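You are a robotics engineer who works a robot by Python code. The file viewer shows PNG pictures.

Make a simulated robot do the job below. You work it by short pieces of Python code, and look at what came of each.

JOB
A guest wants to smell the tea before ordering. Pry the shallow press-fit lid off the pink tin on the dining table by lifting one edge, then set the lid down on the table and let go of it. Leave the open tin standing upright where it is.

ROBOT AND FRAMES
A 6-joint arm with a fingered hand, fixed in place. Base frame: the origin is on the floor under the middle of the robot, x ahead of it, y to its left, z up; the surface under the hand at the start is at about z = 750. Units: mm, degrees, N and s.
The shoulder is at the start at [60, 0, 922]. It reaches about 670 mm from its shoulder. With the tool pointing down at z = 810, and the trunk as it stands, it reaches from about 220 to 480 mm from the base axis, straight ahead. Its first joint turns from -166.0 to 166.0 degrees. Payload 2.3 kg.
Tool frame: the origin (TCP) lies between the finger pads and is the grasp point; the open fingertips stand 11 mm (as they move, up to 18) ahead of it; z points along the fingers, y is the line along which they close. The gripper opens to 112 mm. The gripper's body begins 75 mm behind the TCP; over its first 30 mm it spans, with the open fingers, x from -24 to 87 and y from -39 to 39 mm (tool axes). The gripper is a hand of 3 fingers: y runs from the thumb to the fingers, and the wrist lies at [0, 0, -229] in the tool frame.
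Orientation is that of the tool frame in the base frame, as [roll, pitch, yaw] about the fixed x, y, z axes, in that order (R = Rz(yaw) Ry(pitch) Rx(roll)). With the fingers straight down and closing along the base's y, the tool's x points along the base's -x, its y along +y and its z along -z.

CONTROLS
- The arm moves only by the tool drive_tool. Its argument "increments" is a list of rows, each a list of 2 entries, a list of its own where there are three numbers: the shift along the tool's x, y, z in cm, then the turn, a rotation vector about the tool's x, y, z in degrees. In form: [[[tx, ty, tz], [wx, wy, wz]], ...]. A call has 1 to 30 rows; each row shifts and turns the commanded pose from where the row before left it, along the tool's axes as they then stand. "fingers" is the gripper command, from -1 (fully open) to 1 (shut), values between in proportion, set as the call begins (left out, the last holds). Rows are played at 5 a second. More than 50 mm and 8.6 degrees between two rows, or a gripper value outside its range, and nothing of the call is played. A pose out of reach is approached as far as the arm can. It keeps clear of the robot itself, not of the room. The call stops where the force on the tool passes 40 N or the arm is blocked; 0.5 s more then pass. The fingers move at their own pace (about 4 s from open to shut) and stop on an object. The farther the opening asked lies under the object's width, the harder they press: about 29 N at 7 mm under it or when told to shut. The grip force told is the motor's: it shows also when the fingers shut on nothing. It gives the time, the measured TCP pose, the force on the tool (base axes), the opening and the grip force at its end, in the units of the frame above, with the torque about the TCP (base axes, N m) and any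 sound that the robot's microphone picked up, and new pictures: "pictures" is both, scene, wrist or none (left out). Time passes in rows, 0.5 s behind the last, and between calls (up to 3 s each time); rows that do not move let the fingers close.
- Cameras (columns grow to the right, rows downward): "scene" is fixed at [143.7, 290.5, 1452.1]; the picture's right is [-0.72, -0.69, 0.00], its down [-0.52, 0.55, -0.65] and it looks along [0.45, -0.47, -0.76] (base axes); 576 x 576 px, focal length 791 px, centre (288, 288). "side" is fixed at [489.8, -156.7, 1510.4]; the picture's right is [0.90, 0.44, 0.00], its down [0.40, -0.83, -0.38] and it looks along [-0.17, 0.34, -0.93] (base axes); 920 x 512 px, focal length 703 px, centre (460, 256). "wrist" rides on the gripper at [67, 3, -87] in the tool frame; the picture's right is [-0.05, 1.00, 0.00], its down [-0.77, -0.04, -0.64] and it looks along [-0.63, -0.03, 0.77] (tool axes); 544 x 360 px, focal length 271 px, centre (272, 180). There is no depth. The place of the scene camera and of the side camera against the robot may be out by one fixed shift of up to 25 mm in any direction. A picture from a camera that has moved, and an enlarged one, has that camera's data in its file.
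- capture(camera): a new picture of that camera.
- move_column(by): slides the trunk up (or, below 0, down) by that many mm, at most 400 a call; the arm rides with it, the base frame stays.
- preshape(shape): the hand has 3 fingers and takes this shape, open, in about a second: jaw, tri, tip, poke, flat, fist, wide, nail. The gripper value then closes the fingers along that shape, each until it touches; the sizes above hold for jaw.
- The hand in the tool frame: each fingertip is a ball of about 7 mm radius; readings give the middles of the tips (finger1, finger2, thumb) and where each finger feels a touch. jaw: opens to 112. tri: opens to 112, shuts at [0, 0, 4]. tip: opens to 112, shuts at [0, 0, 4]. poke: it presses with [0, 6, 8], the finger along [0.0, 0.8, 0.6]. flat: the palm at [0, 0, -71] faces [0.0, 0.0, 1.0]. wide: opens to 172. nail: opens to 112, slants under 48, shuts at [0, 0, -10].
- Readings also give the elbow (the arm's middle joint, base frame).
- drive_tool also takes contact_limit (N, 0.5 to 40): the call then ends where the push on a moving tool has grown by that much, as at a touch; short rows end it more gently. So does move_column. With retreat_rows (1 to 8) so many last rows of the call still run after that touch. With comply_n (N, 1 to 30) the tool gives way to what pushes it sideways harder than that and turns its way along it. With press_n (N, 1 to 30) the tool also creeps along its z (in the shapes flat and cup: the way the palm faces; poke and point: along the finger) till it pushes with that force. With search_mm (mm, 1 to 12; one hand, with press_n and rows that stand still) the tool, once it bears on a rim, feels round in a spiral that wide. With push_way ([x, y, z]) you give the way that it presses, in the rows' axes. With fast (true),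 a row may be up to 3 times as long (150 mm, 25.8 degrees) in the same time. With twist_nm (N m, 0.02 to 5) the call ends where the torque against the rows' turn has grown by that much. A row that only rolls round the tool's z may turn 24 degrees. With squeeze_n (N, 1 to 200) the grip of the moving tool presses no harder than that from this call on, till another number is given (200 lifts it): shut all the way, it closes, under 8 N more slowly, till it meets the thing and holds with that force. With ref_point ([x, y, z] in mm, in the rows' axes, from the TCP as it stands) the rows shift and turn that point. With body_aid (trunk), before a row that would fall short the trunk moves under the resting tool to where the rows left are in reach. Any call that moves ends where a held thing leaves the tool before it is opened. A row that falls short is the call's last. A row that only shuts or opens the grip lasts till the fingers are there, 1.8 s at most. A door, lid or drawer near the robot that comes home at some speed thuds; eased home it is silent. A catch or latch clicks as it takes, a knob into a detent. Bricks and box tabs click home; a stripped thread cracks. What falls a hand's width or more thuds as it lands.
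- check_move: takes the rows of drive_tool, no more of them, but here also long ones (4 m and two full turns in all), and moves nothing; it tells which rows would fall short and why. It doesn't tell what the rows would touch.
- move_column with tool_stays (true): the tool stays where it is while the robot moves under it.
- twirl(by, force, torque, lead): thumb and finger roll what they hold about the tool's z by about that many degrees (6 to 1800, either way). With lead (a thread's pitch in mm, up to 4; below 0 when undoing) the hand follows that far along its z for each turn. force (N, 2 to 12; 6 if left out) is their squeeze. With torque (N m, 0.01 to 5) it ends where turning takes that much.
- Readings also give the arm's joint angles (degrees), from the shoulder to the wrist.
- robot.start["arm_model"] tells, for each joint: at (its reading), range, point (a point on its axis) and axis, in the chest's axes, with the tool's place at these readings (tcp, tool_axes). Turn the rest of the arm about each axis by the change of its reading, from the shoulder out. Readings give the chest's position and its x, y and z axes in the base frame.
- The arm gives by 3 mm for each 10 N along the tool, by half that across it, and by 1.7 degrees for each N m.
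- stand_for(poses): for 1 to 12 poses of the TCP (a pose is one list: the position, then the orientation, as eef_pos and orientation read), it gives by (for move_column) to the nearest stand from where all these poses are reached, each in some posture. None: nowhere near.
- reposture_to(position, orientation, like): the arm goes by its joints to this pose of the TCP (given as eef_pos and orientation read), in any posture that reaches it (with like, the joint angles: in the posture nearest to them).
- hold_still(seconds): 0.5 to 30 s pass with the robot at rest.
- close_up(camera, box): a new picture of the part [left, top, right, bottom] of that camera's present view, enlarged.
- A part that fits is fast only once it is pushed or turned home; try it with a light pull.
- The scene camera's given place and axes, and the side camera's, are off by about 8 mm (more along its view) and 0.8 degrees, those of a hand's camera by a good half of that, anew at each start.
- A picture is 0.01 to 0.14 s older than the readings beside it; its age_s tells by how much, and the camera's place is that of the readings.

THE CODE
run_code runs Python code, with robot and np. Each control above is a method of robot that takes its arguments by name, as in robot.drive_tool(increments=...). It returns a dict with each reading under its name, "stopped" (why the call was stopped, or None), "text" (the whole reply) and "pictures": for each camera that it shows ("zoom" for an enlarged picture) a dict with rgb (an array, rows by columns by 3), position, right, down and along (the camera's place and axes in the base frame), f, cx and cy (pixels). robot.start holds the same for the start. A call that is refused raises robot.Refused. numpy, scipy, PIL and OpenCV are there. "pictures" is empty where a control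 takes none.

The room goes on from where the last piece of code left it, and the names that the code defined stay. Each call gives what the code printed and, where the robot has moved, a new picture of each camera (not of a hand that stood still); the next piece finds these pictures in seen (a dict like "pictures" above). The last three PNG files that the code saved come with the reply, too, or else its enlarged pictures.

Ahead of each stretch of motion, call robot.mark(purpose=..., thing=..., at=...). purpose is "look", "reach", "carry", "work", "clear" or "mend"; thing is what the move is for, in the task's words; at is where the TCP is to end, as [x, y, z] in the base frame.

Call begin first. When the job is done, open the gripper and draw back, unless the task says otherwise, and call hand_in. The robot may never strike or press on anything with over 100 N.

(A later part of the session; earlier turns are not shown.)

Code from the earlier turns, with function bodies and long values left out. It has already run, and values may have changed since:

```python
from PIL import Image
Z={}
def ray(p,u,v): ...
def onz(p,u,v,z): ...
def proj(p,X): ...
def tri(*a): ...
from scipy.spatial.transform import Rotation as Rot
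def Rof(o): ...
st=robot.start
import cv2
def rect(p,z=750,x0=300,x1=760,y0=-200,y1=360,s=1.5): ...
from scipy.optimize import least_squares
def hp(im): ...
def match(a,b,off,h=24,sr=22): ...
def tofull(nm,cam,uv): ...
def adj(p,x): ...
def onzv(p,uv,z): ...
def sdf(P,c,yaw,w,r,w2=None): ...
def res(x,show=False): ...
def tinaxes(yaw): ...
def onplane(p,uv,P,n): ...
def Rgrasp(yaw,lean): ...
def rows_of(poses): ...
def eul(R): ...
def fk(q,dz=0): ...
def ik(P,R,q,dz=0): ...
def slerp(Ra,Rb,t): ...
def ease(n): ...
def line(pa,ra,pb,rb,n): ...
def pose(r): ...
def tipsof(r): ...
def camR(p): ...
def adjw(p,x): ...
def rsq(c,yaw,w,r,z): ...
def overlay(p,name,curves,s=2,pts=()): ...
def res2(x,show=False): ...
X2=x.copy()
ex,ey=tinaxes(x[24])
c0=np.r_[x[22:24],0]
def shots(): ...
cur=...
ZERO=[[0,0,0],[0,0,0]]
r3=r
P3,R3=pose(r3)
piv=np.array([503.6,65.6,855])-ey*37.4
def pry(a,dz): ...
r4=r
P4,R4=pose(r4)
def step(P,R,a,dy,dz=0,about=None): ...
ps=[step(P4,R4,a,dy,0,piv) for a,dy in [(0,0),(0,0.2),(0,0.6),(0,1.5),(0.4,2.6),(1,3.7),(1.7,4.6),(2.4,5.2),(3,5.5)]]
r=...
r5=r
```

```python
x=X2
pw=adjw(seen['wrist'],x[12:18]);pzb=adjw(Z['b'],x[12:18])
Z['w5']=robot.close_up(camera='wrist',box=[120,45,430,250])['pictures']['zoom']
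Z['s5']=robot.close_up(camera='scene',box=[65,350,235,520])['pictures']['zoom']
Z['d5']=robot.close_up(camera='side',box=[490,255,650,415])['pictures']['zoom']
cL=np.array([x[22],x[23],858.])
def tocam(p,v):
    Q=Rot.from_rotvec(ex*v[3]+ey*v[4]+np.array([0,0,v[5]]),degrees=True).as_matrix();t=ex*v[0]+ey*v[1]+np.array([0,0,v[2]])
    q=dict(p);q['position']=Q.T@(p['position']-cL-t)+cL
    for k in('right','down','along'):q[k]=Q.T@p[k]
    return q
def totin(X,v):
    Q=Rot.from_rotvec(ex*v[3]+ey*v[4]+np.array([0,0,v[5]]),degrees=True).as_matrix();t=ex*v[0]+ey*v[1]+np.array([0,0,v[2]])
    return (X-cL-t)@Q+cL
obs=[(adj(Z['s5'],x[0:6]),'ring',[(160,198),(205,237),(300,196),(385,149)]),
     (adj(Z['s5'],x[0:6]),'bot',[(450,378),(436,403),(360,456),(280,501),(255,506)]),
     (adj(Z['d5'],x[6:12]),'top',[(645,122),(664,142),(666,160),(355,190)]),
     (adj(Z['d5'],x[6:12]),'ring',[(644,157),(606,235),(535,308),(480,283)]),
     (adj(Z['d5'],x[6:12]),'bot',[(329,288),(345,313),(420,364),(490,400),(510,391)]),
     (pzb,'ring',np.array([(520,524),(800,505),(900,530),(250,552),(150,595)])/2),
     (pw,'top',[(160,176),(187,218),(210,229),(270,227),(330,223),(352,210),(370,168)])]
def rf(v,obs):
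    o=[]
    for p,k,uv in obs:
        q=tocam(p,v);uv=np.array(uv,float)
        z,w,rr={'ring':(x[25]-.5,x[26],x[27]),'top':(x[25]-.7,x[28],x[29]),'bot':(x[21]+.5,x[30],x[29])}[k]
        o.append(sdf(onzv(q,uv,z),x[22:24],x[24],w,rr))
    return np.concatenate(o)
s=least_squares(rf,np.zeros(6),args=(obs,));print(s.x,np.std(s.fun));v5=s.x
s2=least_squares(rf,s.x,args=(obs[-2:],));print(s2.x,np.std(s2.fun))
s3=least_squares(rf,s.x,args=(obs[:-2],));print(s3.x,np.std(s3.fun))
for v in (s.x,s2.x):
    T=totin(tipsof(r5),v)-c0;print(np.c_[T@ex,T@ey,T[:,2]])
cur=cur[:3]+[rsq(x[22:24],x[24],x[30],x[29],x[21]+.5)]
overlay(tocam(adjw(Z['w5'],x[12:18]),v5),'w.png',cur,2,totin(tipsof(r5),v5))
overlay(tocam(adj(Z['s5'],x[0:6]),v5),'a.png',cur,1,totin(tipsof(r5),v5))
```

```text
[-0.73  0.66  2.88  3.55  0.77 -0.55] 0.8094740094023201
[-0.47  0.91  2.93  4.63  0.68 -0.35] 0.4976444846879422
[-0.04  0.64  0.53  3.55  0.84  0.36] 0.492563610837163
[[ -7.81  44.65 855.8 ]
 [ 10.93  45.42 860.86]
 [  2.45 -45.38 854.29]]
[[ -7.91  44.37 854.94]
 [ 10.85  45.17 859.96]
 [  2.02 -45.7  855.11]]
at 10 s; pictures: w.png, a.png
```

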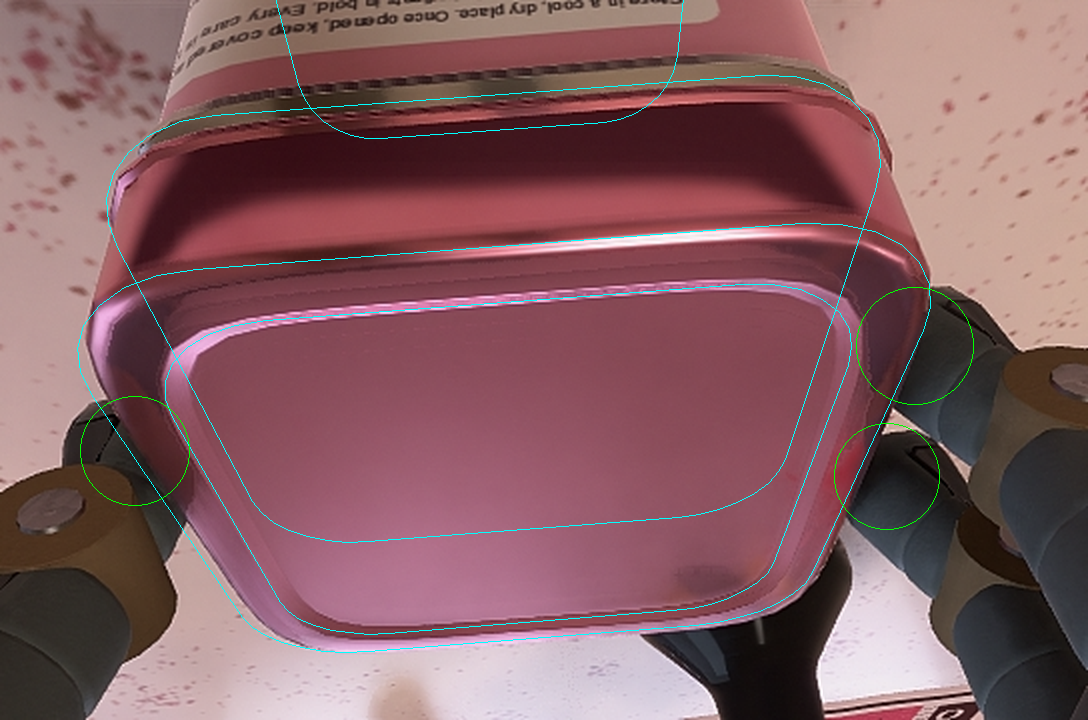

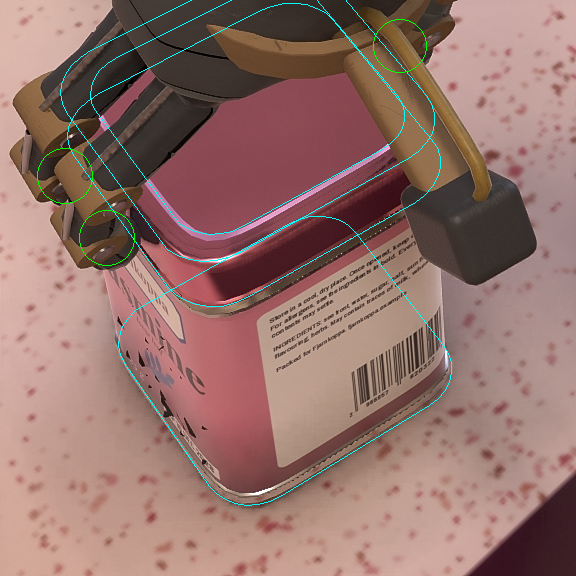

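```python
P5,R5=pose(r5)
ps=[step(P5,R5,a,dy) for a,dy in [(0,0),(0,0.4),(0.1,1.1),(0.4,1.9),(0.9,2.5),(1.5,2.9),(2,3.0)]]
robot.mark(purpose='work',thing='lid of the pink tin',at=[float(v) for v in ps[-1][0]])
r=robot.drive_tool(increments=rows_of(ps),press_n=18,push_way=[float(v) for v in R5.T@np.array([0,0,-1.])])
print(r['text']);print(tipsof(r));r6=r
shots()
```

```text
time_s: 11.8
eef_pos: [503.6, 69.9, 860.3]
orientation: [171.2, 16.6, 168.6]
force: [-0.9, -2.6, 14.3]
moment: [-0.88, 0.13, -0.03]
opening: 71.2
grasp_force: 28.6
shape: jaw
fingertips: [[9.7, 42.4, 4.4], [-9.7, 43.2, 5.2], [0.0, -47.7, 3.5]]
touch: [[10.3, 39.0, 4.0], [-10.0, 37.9, 4.1], [0.3, -42.6, 2.6]]
joint angles: [-7.3, 38.4, 0.0, 61.4, -16.7, 72.9, -94.0]
elbow: [225.1, 22.3, 1085.8]
joints allow a turn about the tool's z of: [260.0, -70.0]
trunk travel left (down, up): [-277.0, 313.0]
chest position: [-2.3, -0.0, 921.5]
chest axes: [[1.0, 0.0, 0.002], [0.0, 1.0, -0.0007], [-0.002, 0.0007, 1.0]]
[[502.3  113.59 859.58]
 [520.9  110.77 864.48]
 [497.4   23.61 849.99]]
at 12 s; pictures: scene, wrist, side, a.png, b.png
```

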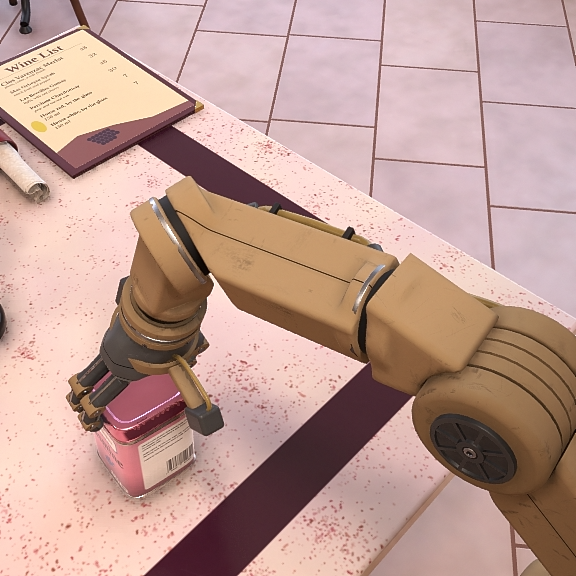

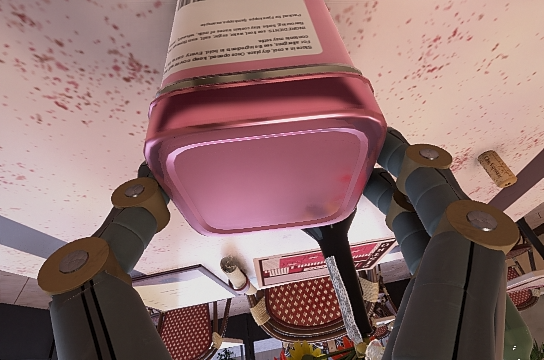

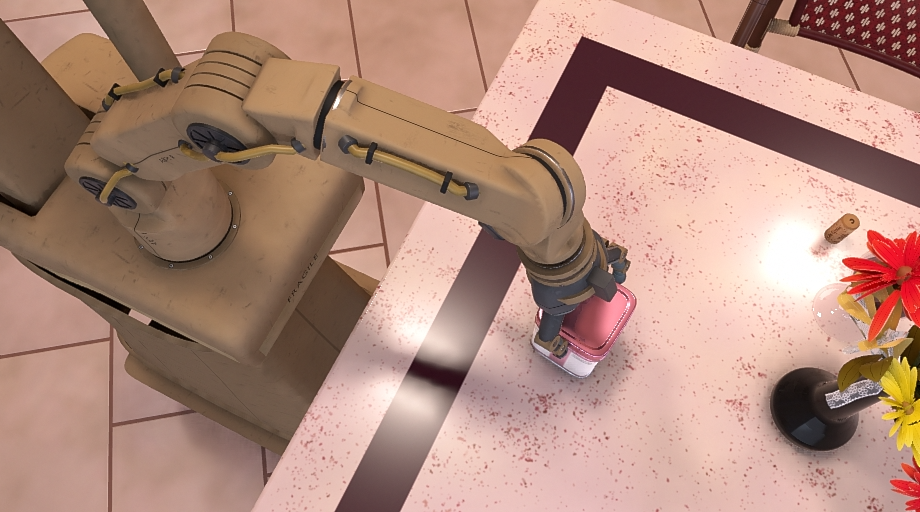

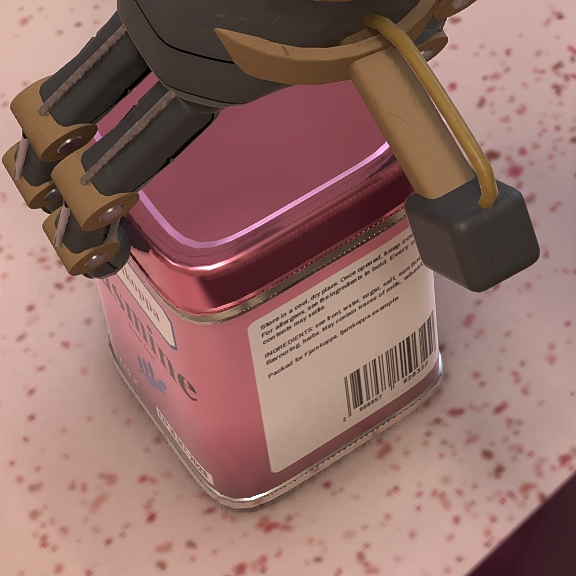

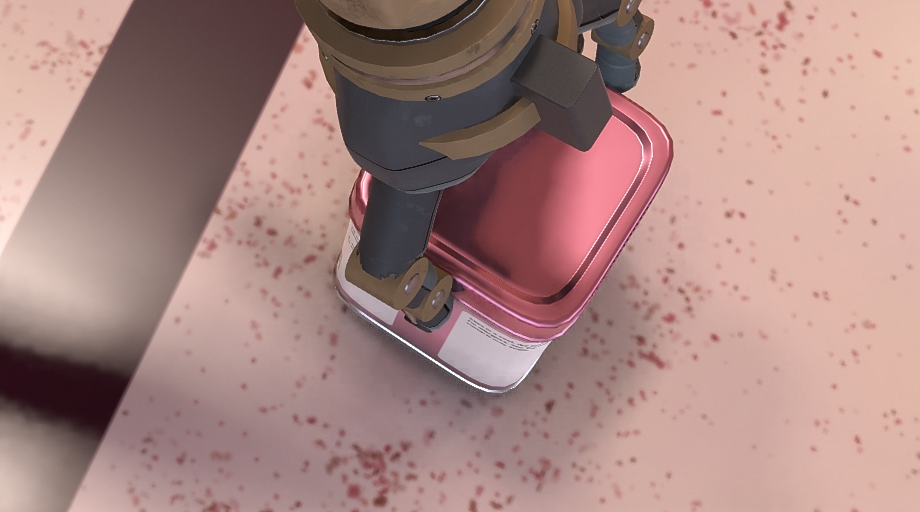

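```python
Z['s6']=Z['a'];Z['d6']=Z['b']
for nm,cam,box in [('a','scene',[85,390,195,500]),('b','wrist',[125,45,405,245]),('c','side',[520,320,610,390])]:
    Z[nm]=robot.close_up(camera=cam,box=box)['pictures']['zoom'];im=Image.fromarray(Z[nm]['rgb']);im.resize((im.width*2,im.height*2),Image.LANCZOS).save(nm+'.png')
```

```text
at 12 s; pictures: a.png, b.png, c.png
```

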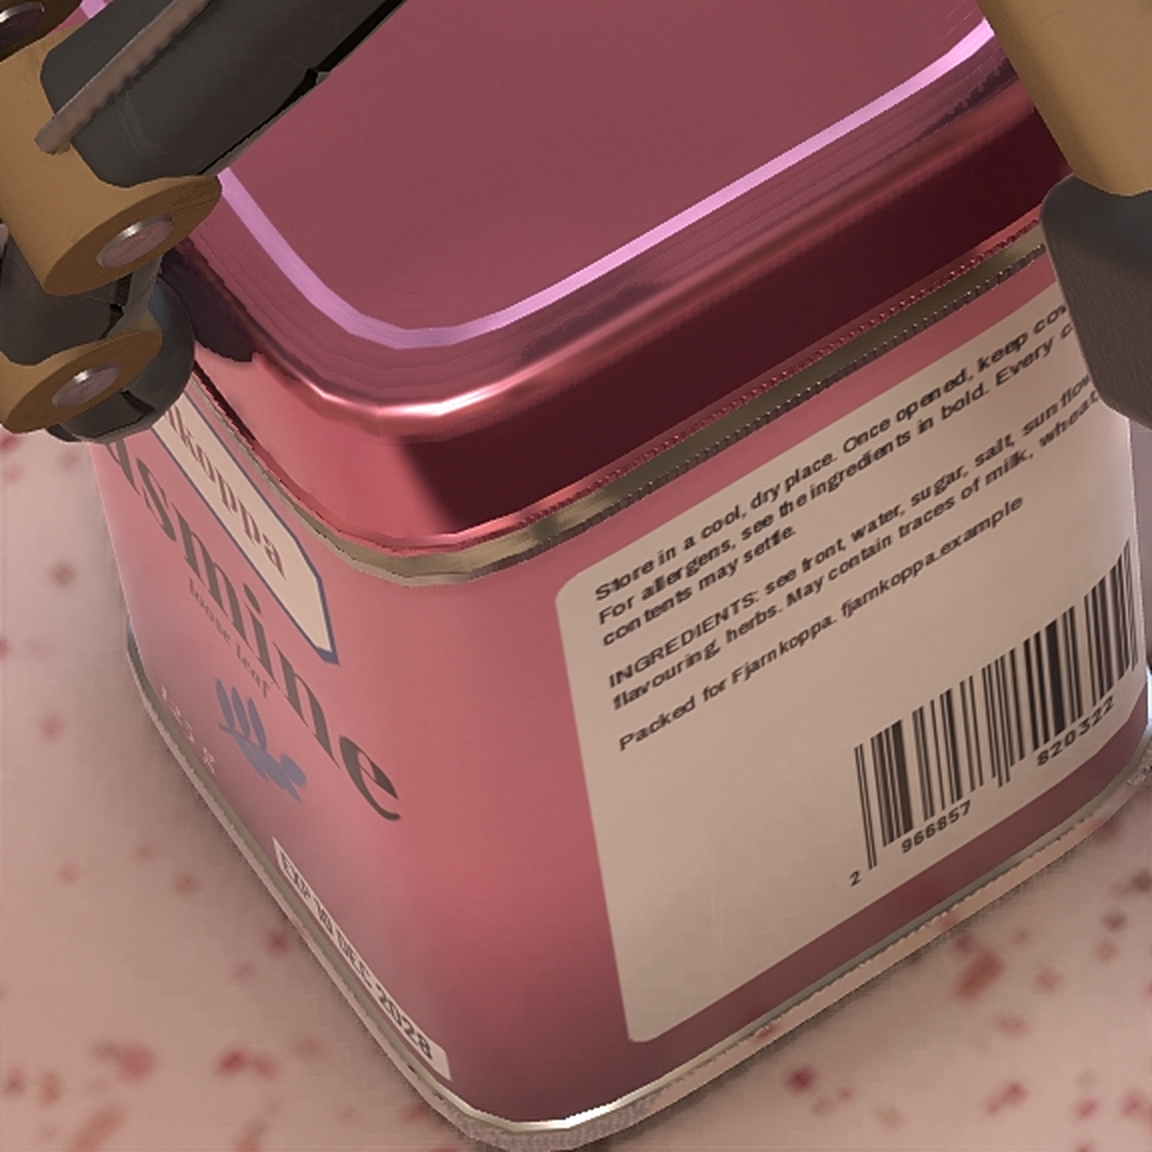

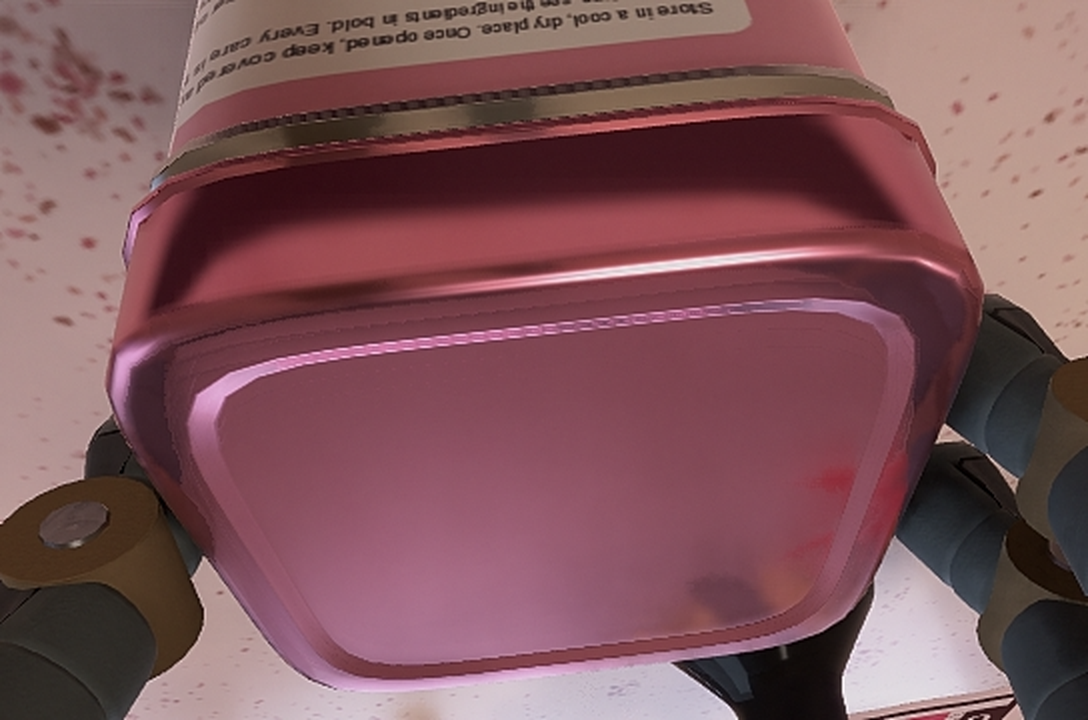

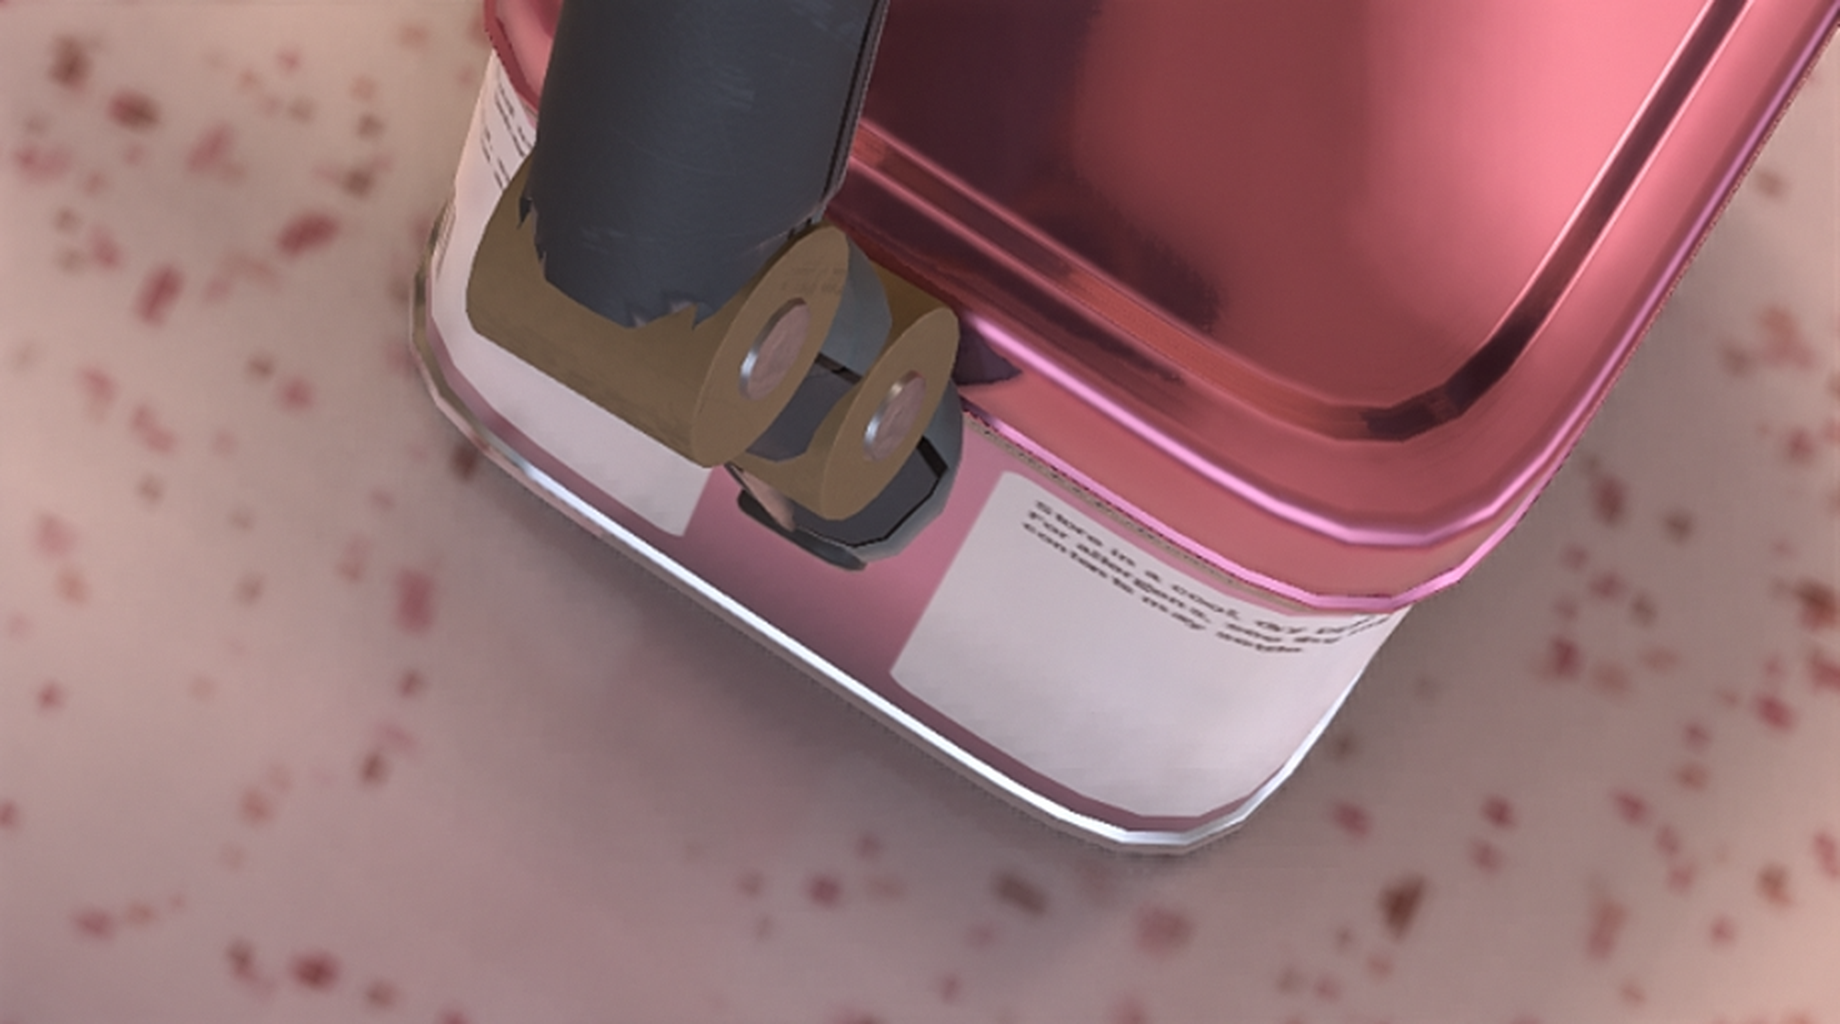

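```python
P6,R6=pose(r6)
ps=[step(P6,R6,a,dy,dz) for a,dy,dz in [(0,0,0),(-0.4,-0.4,1.5),(-0.9,-1,3.2),(-1.3,-1.6,4.8),(-1.5,-2,6),(-1.5,-2,7),(-1.4,-2,7.8),(-1.2,-2,8.5),(-1,-2,9.2)]]
robot.mark(purpose='work',thing='lid of the pink tin',at=[float(v) for v in ps[-1][0]])
r=robot.drive_tool(increments=rows_of(ps)+[ZERO]*2)
print(r['text']);print(tipsof(r));r7=r
shots()
```

```text
time_s: 14.0
eef_pos: [505.1, 70.1, 863.1]
orientation: [170.8, 16.2, 168.2]
force: [-1.1, 0.5, 0.0]
mean force: [0.17, 0.05, -0.56]
moment: [0.01, 0.02, 0.04]
opening: 71.2
grasp_force: 29.1
shape: jaw
fingertips: [[10.2, 43.5, 4.4], [-9.7, 43.2, 5.2], [0.0, -47.7, 3.5]]
touch: [[10.5, 38.8, 3.4], [-9.8, 39.0, 3.5], [-1.1, -42.4, 2.7]]
joint angles: [-6.9, 38.5, 0.0, 60.4, -16.5, 74.2, -94.6]
elbow: [222.8, 18.9, 1081.6]
joints allow a turn about the tool's z of: [260.0, -70.0]
trunk travel left (down, up): [-277.0, 313.0]
chest position: [-0.4, 0.8, 921.8]
chest axes: [[1.0, 0.0, -0.0002], [0.0, 1.0, -0.0014], [0.0002, 0.0014, 1.0]]
[[503.72 114.97 862.76]
 [522.62 110.85 867.51]
 [498.61  23.92 852.46]]
at 14 s; pictures: scene, wrist, side, a.png, b.png
```

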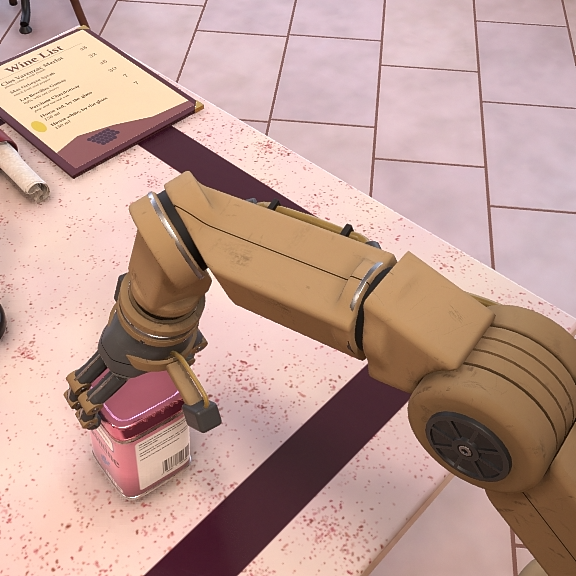

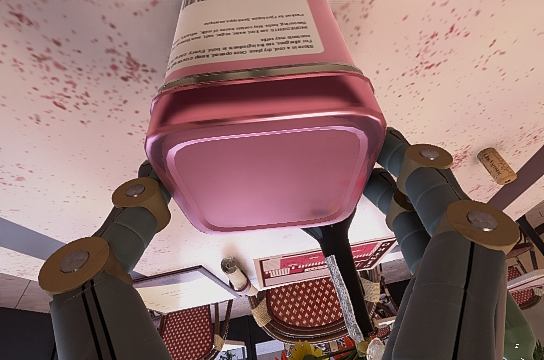

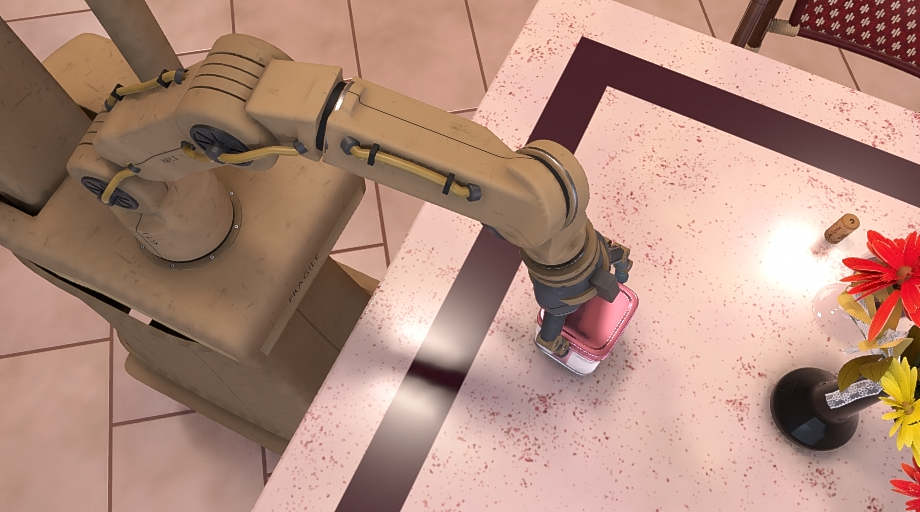

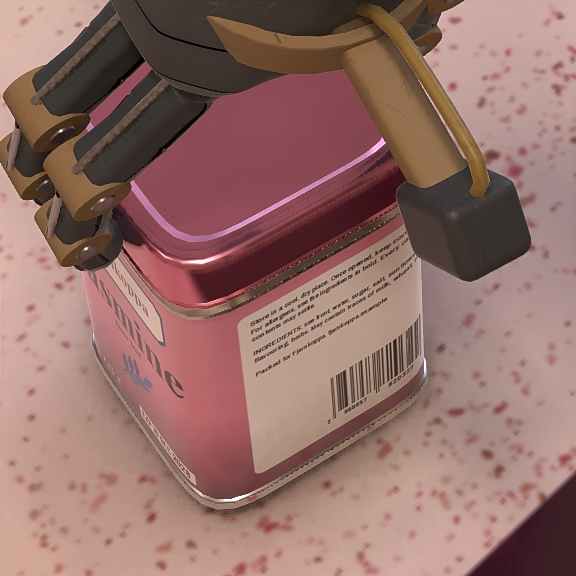

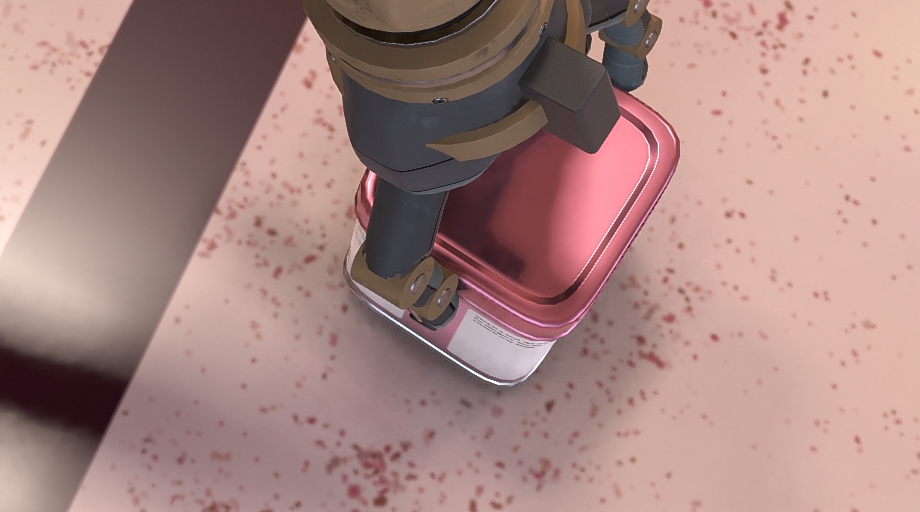

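```python
Z['s7']=Z['a'];Z['d7']=Z['b']
r=robot.hold_still(seconds=1.0);print(r['text'])
Z['c']=robot.close_up(camera='scene',box=[85,420,205,530])['pictures']['zoom'];Image.fromarray(Z['c']['rgb']).resize((1152,1152),Image.LANCZOS).save('c.png')
for q in (r3,r4,r5,r6,r7):
    p,R=fk(np.array(q['joint angles']));A=np.array(q['chest axes']).T
    print(A@(p-np.array(st['chest position']))+q['chest position'],q['eef_pos'])
```

```text
time_s: 15.0
eef_pos: [505.2, 70.1, 863.2]
orientation: [170.8, 16.2, 168.2]
force: [0.2, -0.3, -1.2]
mean force: [-0.3, 0.09, -0.94]
moment: [-0.01, -0.02, 0.01]
opening: 71.2
grasp_force: 29.1
shape: jaw
fingertips: [[10.2, 43.5, 4.4], [-9.7, 43.2, 5.2], [0.0, -47.7, 3.5]]
touch: [[10.7, 38.6, 4.1], [-9.7, 38.1, 4.2], [0.1, -42.8, 3.3]]
joint angles: [-6.9, 38.5, 0.0, 60.4, -16.5, 74.2, -94.6]
elbow: [222.8, 18.9, 1081.6]
trunk travel left (down, up): [-277.0, 313.0]
chest position: [-0.5, 0.8, 921.8]
chest axes: [[1.0, 0.0, -0.0002], [0.0, 1.0, -0.0014], [0.0002, 0.0014, 1.0]]
[504.54  64.04 863.41] [504.4, 64.6, 863.2]
[503.86  62.06 864.17] [503.9, 63.5, 863.0]
[504.63  67.15 863.41] [504.1, 68.1, 863.4]
[503.8   68.45 859.74] [503.6, 69.9, 860.3]
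[505.54  68.46 861.91] [505.1, 70.1, 863.1]
at 15 s; pictures: scene, wrist, side, c.png
```

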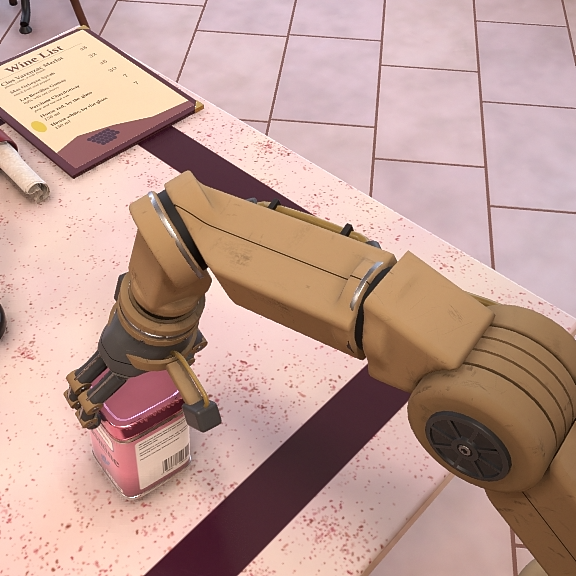

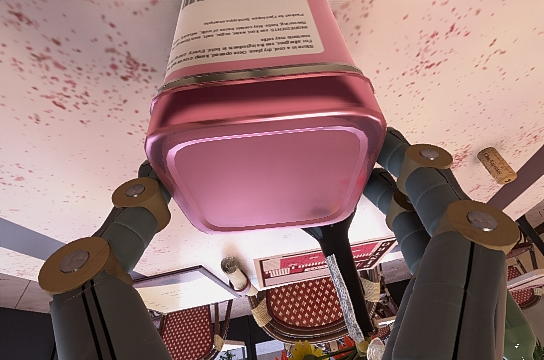

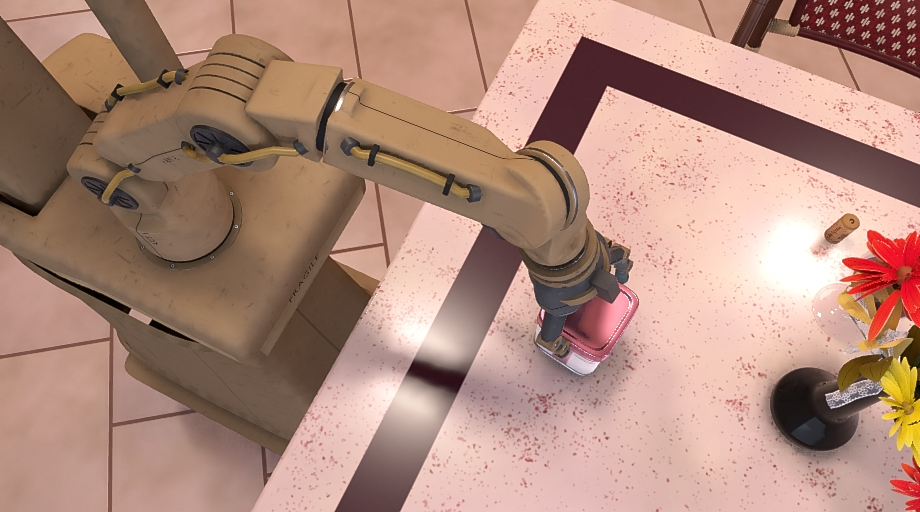

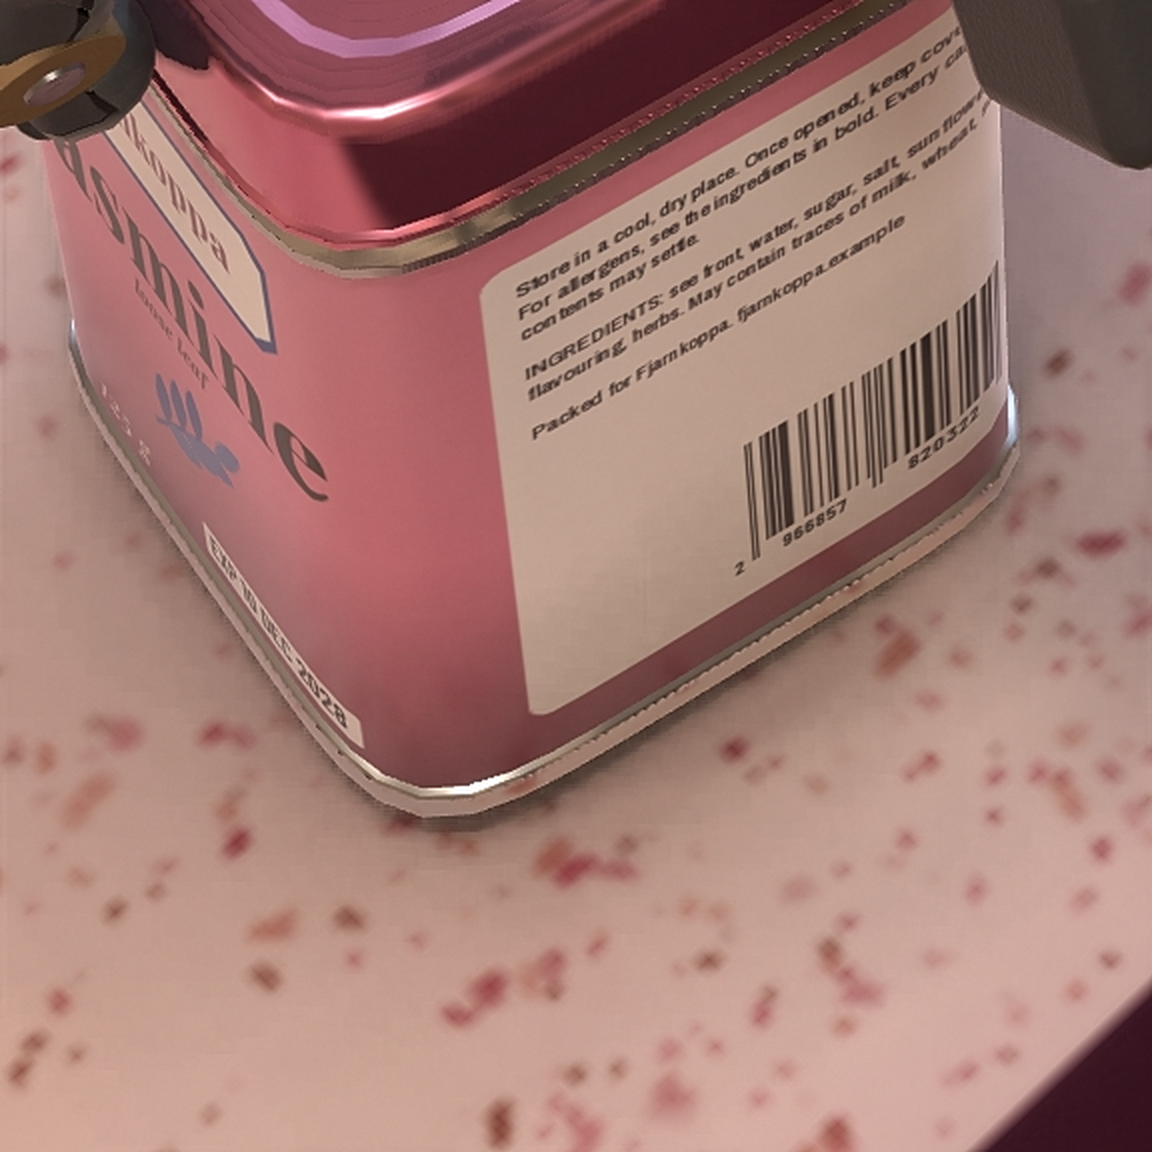

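```python
Z['w7']=robot.close_up(camera='wrist',box=[120,45,430,250])['pictures']['zoom']
im6=np.array(Image.open('b.png')) if False else None
ims=[Z['w2']['rgb'],Z['w5']['rgb'],Z['w7']['rgb']]
Image.fromarray(np.vstack([cv2.resize(i[0:130,40:480],None,fx=3,fy=3,interpolation=cv2.INTER_CUBIC) for i in ims])).save('cmp.png')
a=robot.close_up(camera='wrist',box=[140,60,230,120])['pictures']['zoom']['rgb'];b=robot.close_up(camera='wrist',box=[300,45,390,105])['pictures']['zoom']['rgb']
Image.fromarray(np.hstack([a,b])).save('seam.png')
```

```text
at 15 s; pictures: cmp.png, seam.png
```

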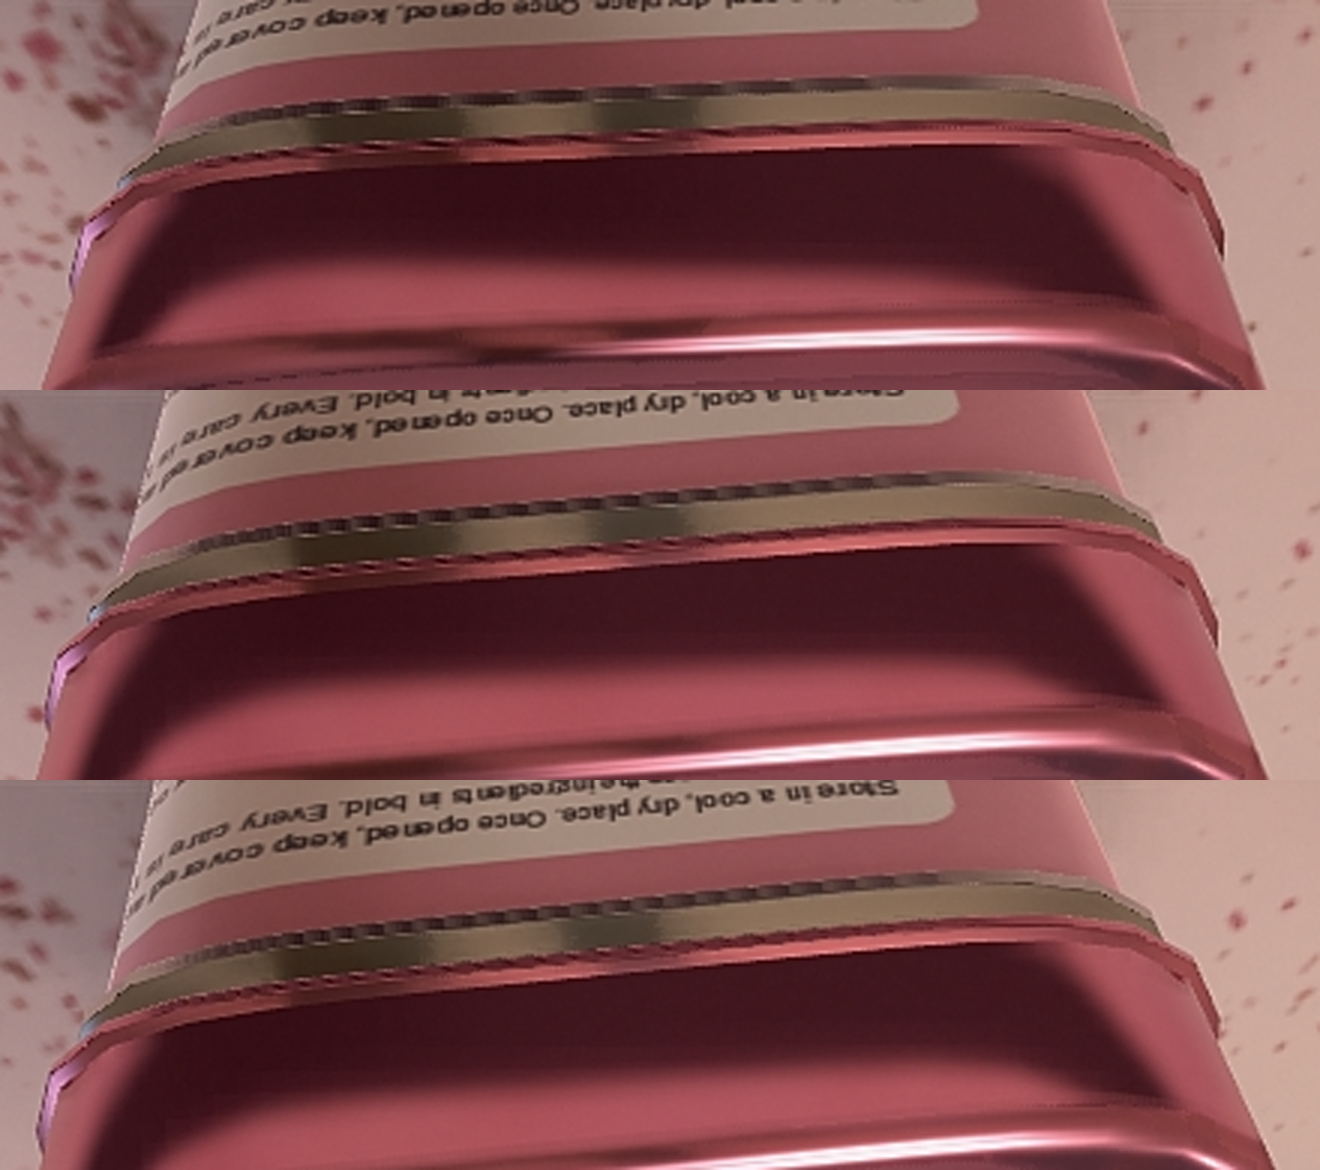

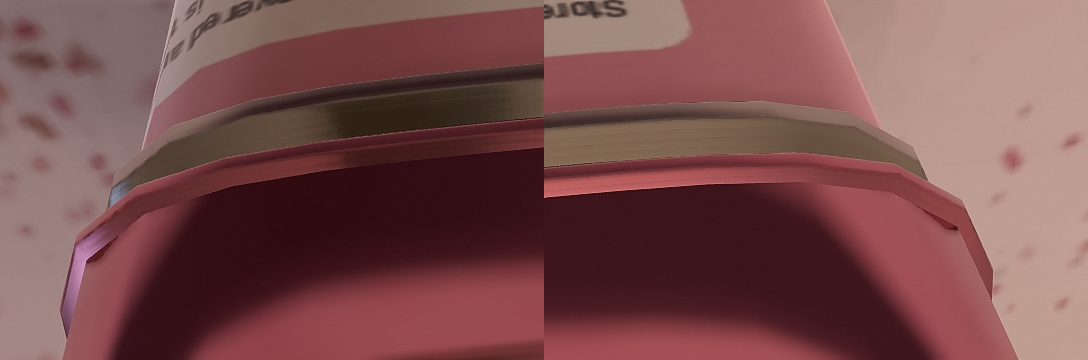

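```python
x=X2
obs=[(adj(Z['s7'],x[0:6]),'ring',[(150,203),(195,240),(290,198),(380,148)]),
     (adj(Z['s7'],x[0:6]),'bot',[(427,385),(412,408),(335,460),(250,505),(225,511)]),
     (adj(Z['d7'],x[6:12]),'top',[(660,117),(678,140),(679,160),(365,185)]),
     (adj(Z['d7'],x[6:12]),'ring',[(654,152),(616,230),(545,301),(490,277)]),
     (adj(Z['d7'],x[6:12]),'bot',[(343,268),(358,297),(430,347),(505,387),(528,378)])]
s=least_squares(rf,np.zeros(6),args=(obs,));print(s.x,np.std(s.fun))
# feature-based pose of the tin's body
def hit(p,uv):
    o,d=ray(p,*uv);t=np.arange(50,1100,0.2);X=o+np.outer(t,d)
    k=np.where((sdf(X,x[22:24],x[24],36.2,13)<0)&(X[:,2]<868)&(X[:,2]>752))[0]
    return X[k[0]] if len(k) and 757<X[k[0],2]<842 else None
sift=cv2.SIFT_create(contrastThreshold=0.015)
def feats(p): return sift.detectAndCompute(cv2.cvtColor(p['rgb'],cv2.COLOR_RGB2GRAY),None)
REF={}
for nm,sl in (('sc',slice(0,6)),('sd',slice(6,12))):
    k,d=feats(Z[nm]);p=adj(Z[nm],x[sl]);Xs=[hit(p,np.array(q.pt)+.25) for q in k];ii=[i for i,q in enumerate(Xs) if q is not None]
    REF[nm]=(np.array([Xs[i] for i in ii]),d[ii],sl)
def tinpose(ps,pd):
    ob=[]
    for nm,p in (('sc',ps),('sd',pd)):
        Xs,d0,sl=REF[nm];k,d=feats(p);m=[a for a,b in cv2.BFMatcher().knnMatch(d0,d,k=2) if a.distance<.7*b.distance]
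        if m: ob.append((adj(p,X2[sl]),Xs[[a.queryIdx for a in m]],np.array([k[a.trainIdx].pt for a in m])+.25))
    f=lambda v:np.concatenate([(proj(tocam(p,v),X)-uv).ravel() for p,X,uv in ob])
    s=least_squares(f,np.zeros(6),loss='soft_l1');s=least_squares(f,s.x,loss='cauchy',f_scale=.5)
    return s.x,[len(o[1]) for o in ob],round(float(np.median(np.abs(s.fun))),2)
for a,b in (('sc1','sd1'),('s5','d5'),('s6','d6'),('s7','d7')): print(a,tinpose(Z[a],Z[b]))
```

```text
[ 1.26  4.23  1.31  5.22  0.14 -0.08] 0.41780817676718396
sc1 (array([-0.01,  0.01,  0.01, -0.01,  0.  , -0.  ]), [198, 14], 0.05)
s5 (array([-0.51,  0.51,  1.7 ,  3.56,  0.03,  0.59]), [155, 5], 0.09)
s6 (array([-0.58,  3.42,  1.6 ,  3.07, -0.01,  0.61]), [170, 5], 0.08)
s7 (array([ 0.67,  4.33,  2.67,  4.81, -0.11,  0.32]), [159, 3], 0.1)
at 15 s; pictures: none, as the robot has not moved
```

```python
P7,R7=pose(r7)
ps=[step(P7,R7,-4.8*t,-1.0*t,-0.5*t) for t in ease(4)]
robot.mark(purpose='mend',thing='pink tin',at=[float(v) for v in ps[-1][0]+[0,0,-2.5]])
r=robot.drive_tool(increments=rows_of(ps)+[ZERO]*2)
print(r['text']);print(tipsof(r));r8=r
shots();print(tinpose(Z['a'],Z['b']))
```

```text
time_s: 16.9
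eef_pos: [504.2, 70.1, 861.9]
orientation: [175.3, 16.0, 169.4]
force: [-0.1, 0.3, -0.7]
mean force: [0.05, -0.16, -0.21]
moment: [0.0, -0.03, 0.0]
opening: 71.2
grasp_force: 29.1
shape: jaw
fingertips: [[10.2, 43.5, 4.4], [-9.7, 43.2, 5.2], [0.0, -47.7, 3.5]]
touch: [[9.2, 39.1, 5.1], [-10.2, 39.3, 3.8], [-0.4, -41.9, 2.2]]
joint angles: [-9.1, 40.3, 0.0, 56.5, -23.1, 78.5, -92.9]
elbow: [227.7, 27.0, 1075.8]
joints allow a turn about the tool's z of: [260.0, -80.0]
trunk travel left (down, up): [-277.0, 313.0]
chest position: [-0.4, 0.8, 921.8]
chest axes: [[1.0, 0.0, -0.0002], [0.0, 1.0, -0.0014], [0.0002, 0.0014, 1.0]]
[[502.83 114.83 858.3 ]
 [521.81 111.04 862.99]
 [497.51  23.28 854.79]]
(array([ 1.05,  2.72,  2.47,  0.59, -0.01,  0.41]), [163, 9], 0.07)
at 17 s; pictures: scene, wrist, side, a.png, b.png
```

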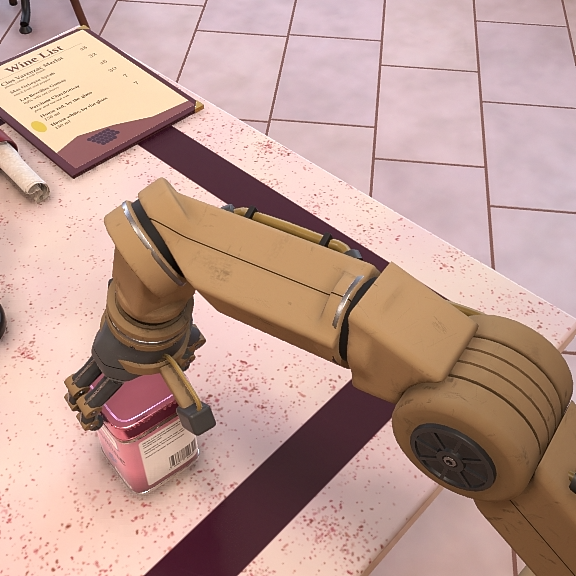

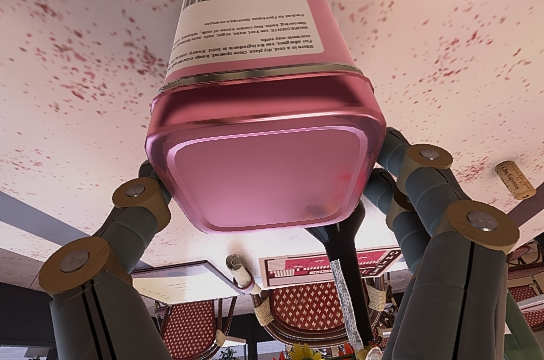

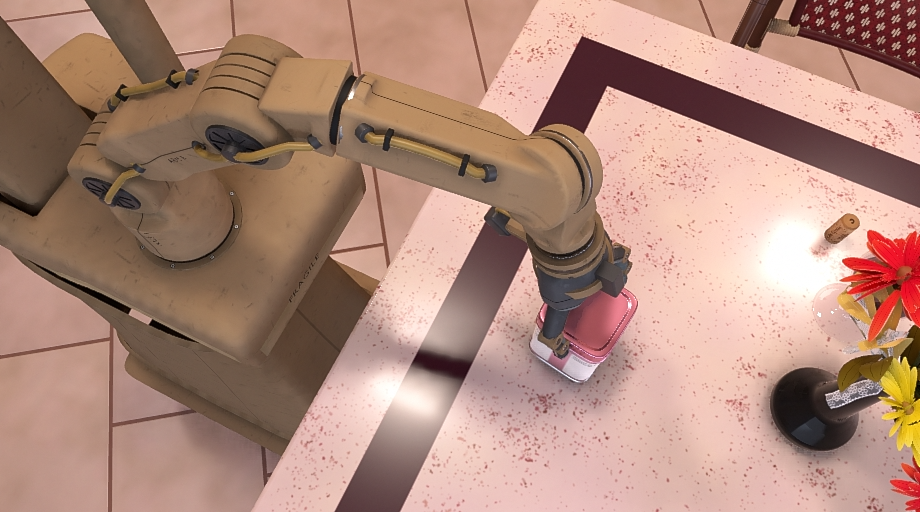

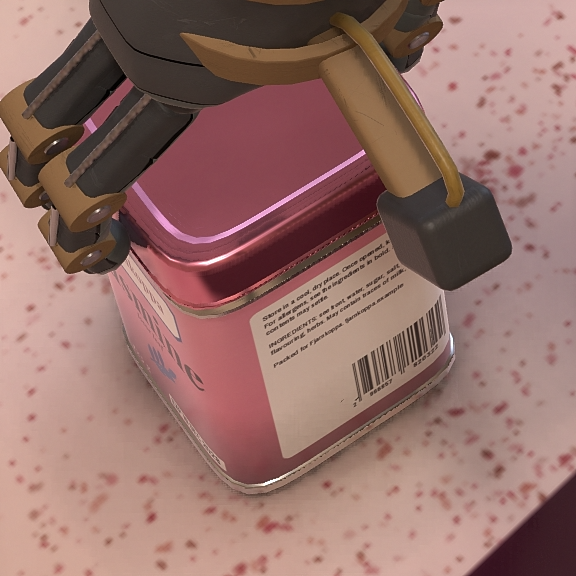

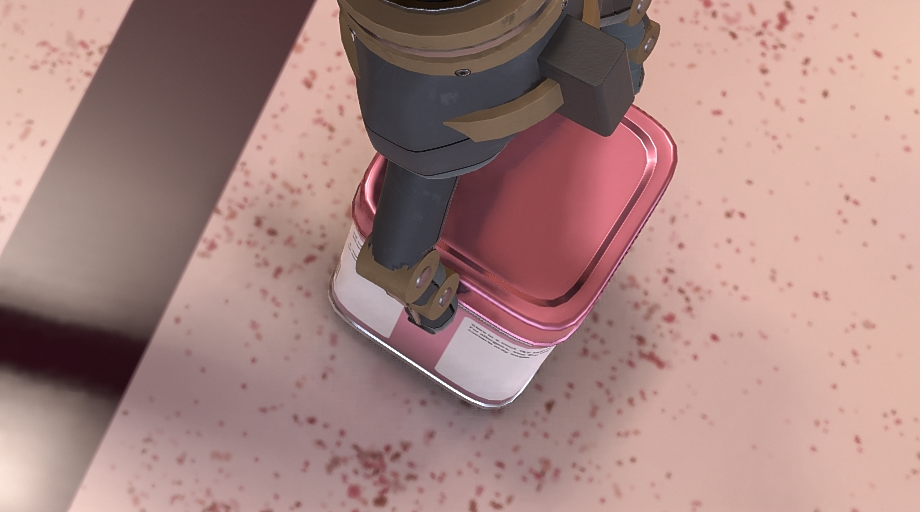

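```python
P8,R8=pose(r8)
ps=[step(P8,R8,a,dy,dz) for a,dy,dz in [(0,0,0),(-0.3,0,-2),(-0.3,0,-2.5),(-0.3,0,-2.5),(-0.3,0,-2.5),(0,0.1,-2.5),(1,0.5,-2.5),(2.4,1.1,-2.5),(3.9,1.7,-2.5),(5.3,2.2,-2.5),(6.4,2.5,-2.5),(7,2.6,-2.5)]]
robot.mark(purpose='work',thing='lid of the pink tin',at=[float(v) for v in ps[-1][0]])
r=robot.drive_tool(increments=rows_of(ps),press_n=8,push_way=[float(v) for v in R8.T@np.array([0,0,-1.])])
print(r['text']);print(tipsof(r));r9=r
shots();print(tinpose(Z['a'],Z['b']))
```

```text
time_s: 19.5
eef_pos: [503.3, 69.6, 862.7]
orientation: [169.8, 16.5, 168.2]
force: [-0.2, -2.0, 10.7]
moment: [-0.64, 0.07, -0.02]
opening: 71.3
grasp_force: 29.0
shape: jaw
fingertips: [[10.2, 43.5, 4.4], [-9.7, 43.2, 5.2], [0.0, -47.7, 3.5]]
touch: [[10.1, 39.4, 3.6], [-10.4, 39.8, 4.1], [0.4, -43.0, 3.9]]
joint angles: [-6.4, 37.8, 0.0, 62.3, -14.7, 72.3, -95.1]
elbow: [222.7, 16.4, 1084.5]
joints allow a turn about the tool's z of: [260.0, -70.0]
trunk travel left (down, up): [-277.0, 313.0]
chest position: [-1.8, 1.1, 921.7]
chest axes: [[1.0, 0.0001, 0.0014], [-0.0001, 1.0, -0.0008], [-0.0014, 0.0008, 1.0]]
[[501.7  114.47 863.04]
 [520.58 110.37 867.88]
 [497.13  23.56 851.3 ]]
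(array([-0.51,  3.45,  2.19,  4.31,  0.04,  0.73]), [161, 4], 0.11)
at 20 s; pictures: scene, wrist, side, a.png, b.png
```

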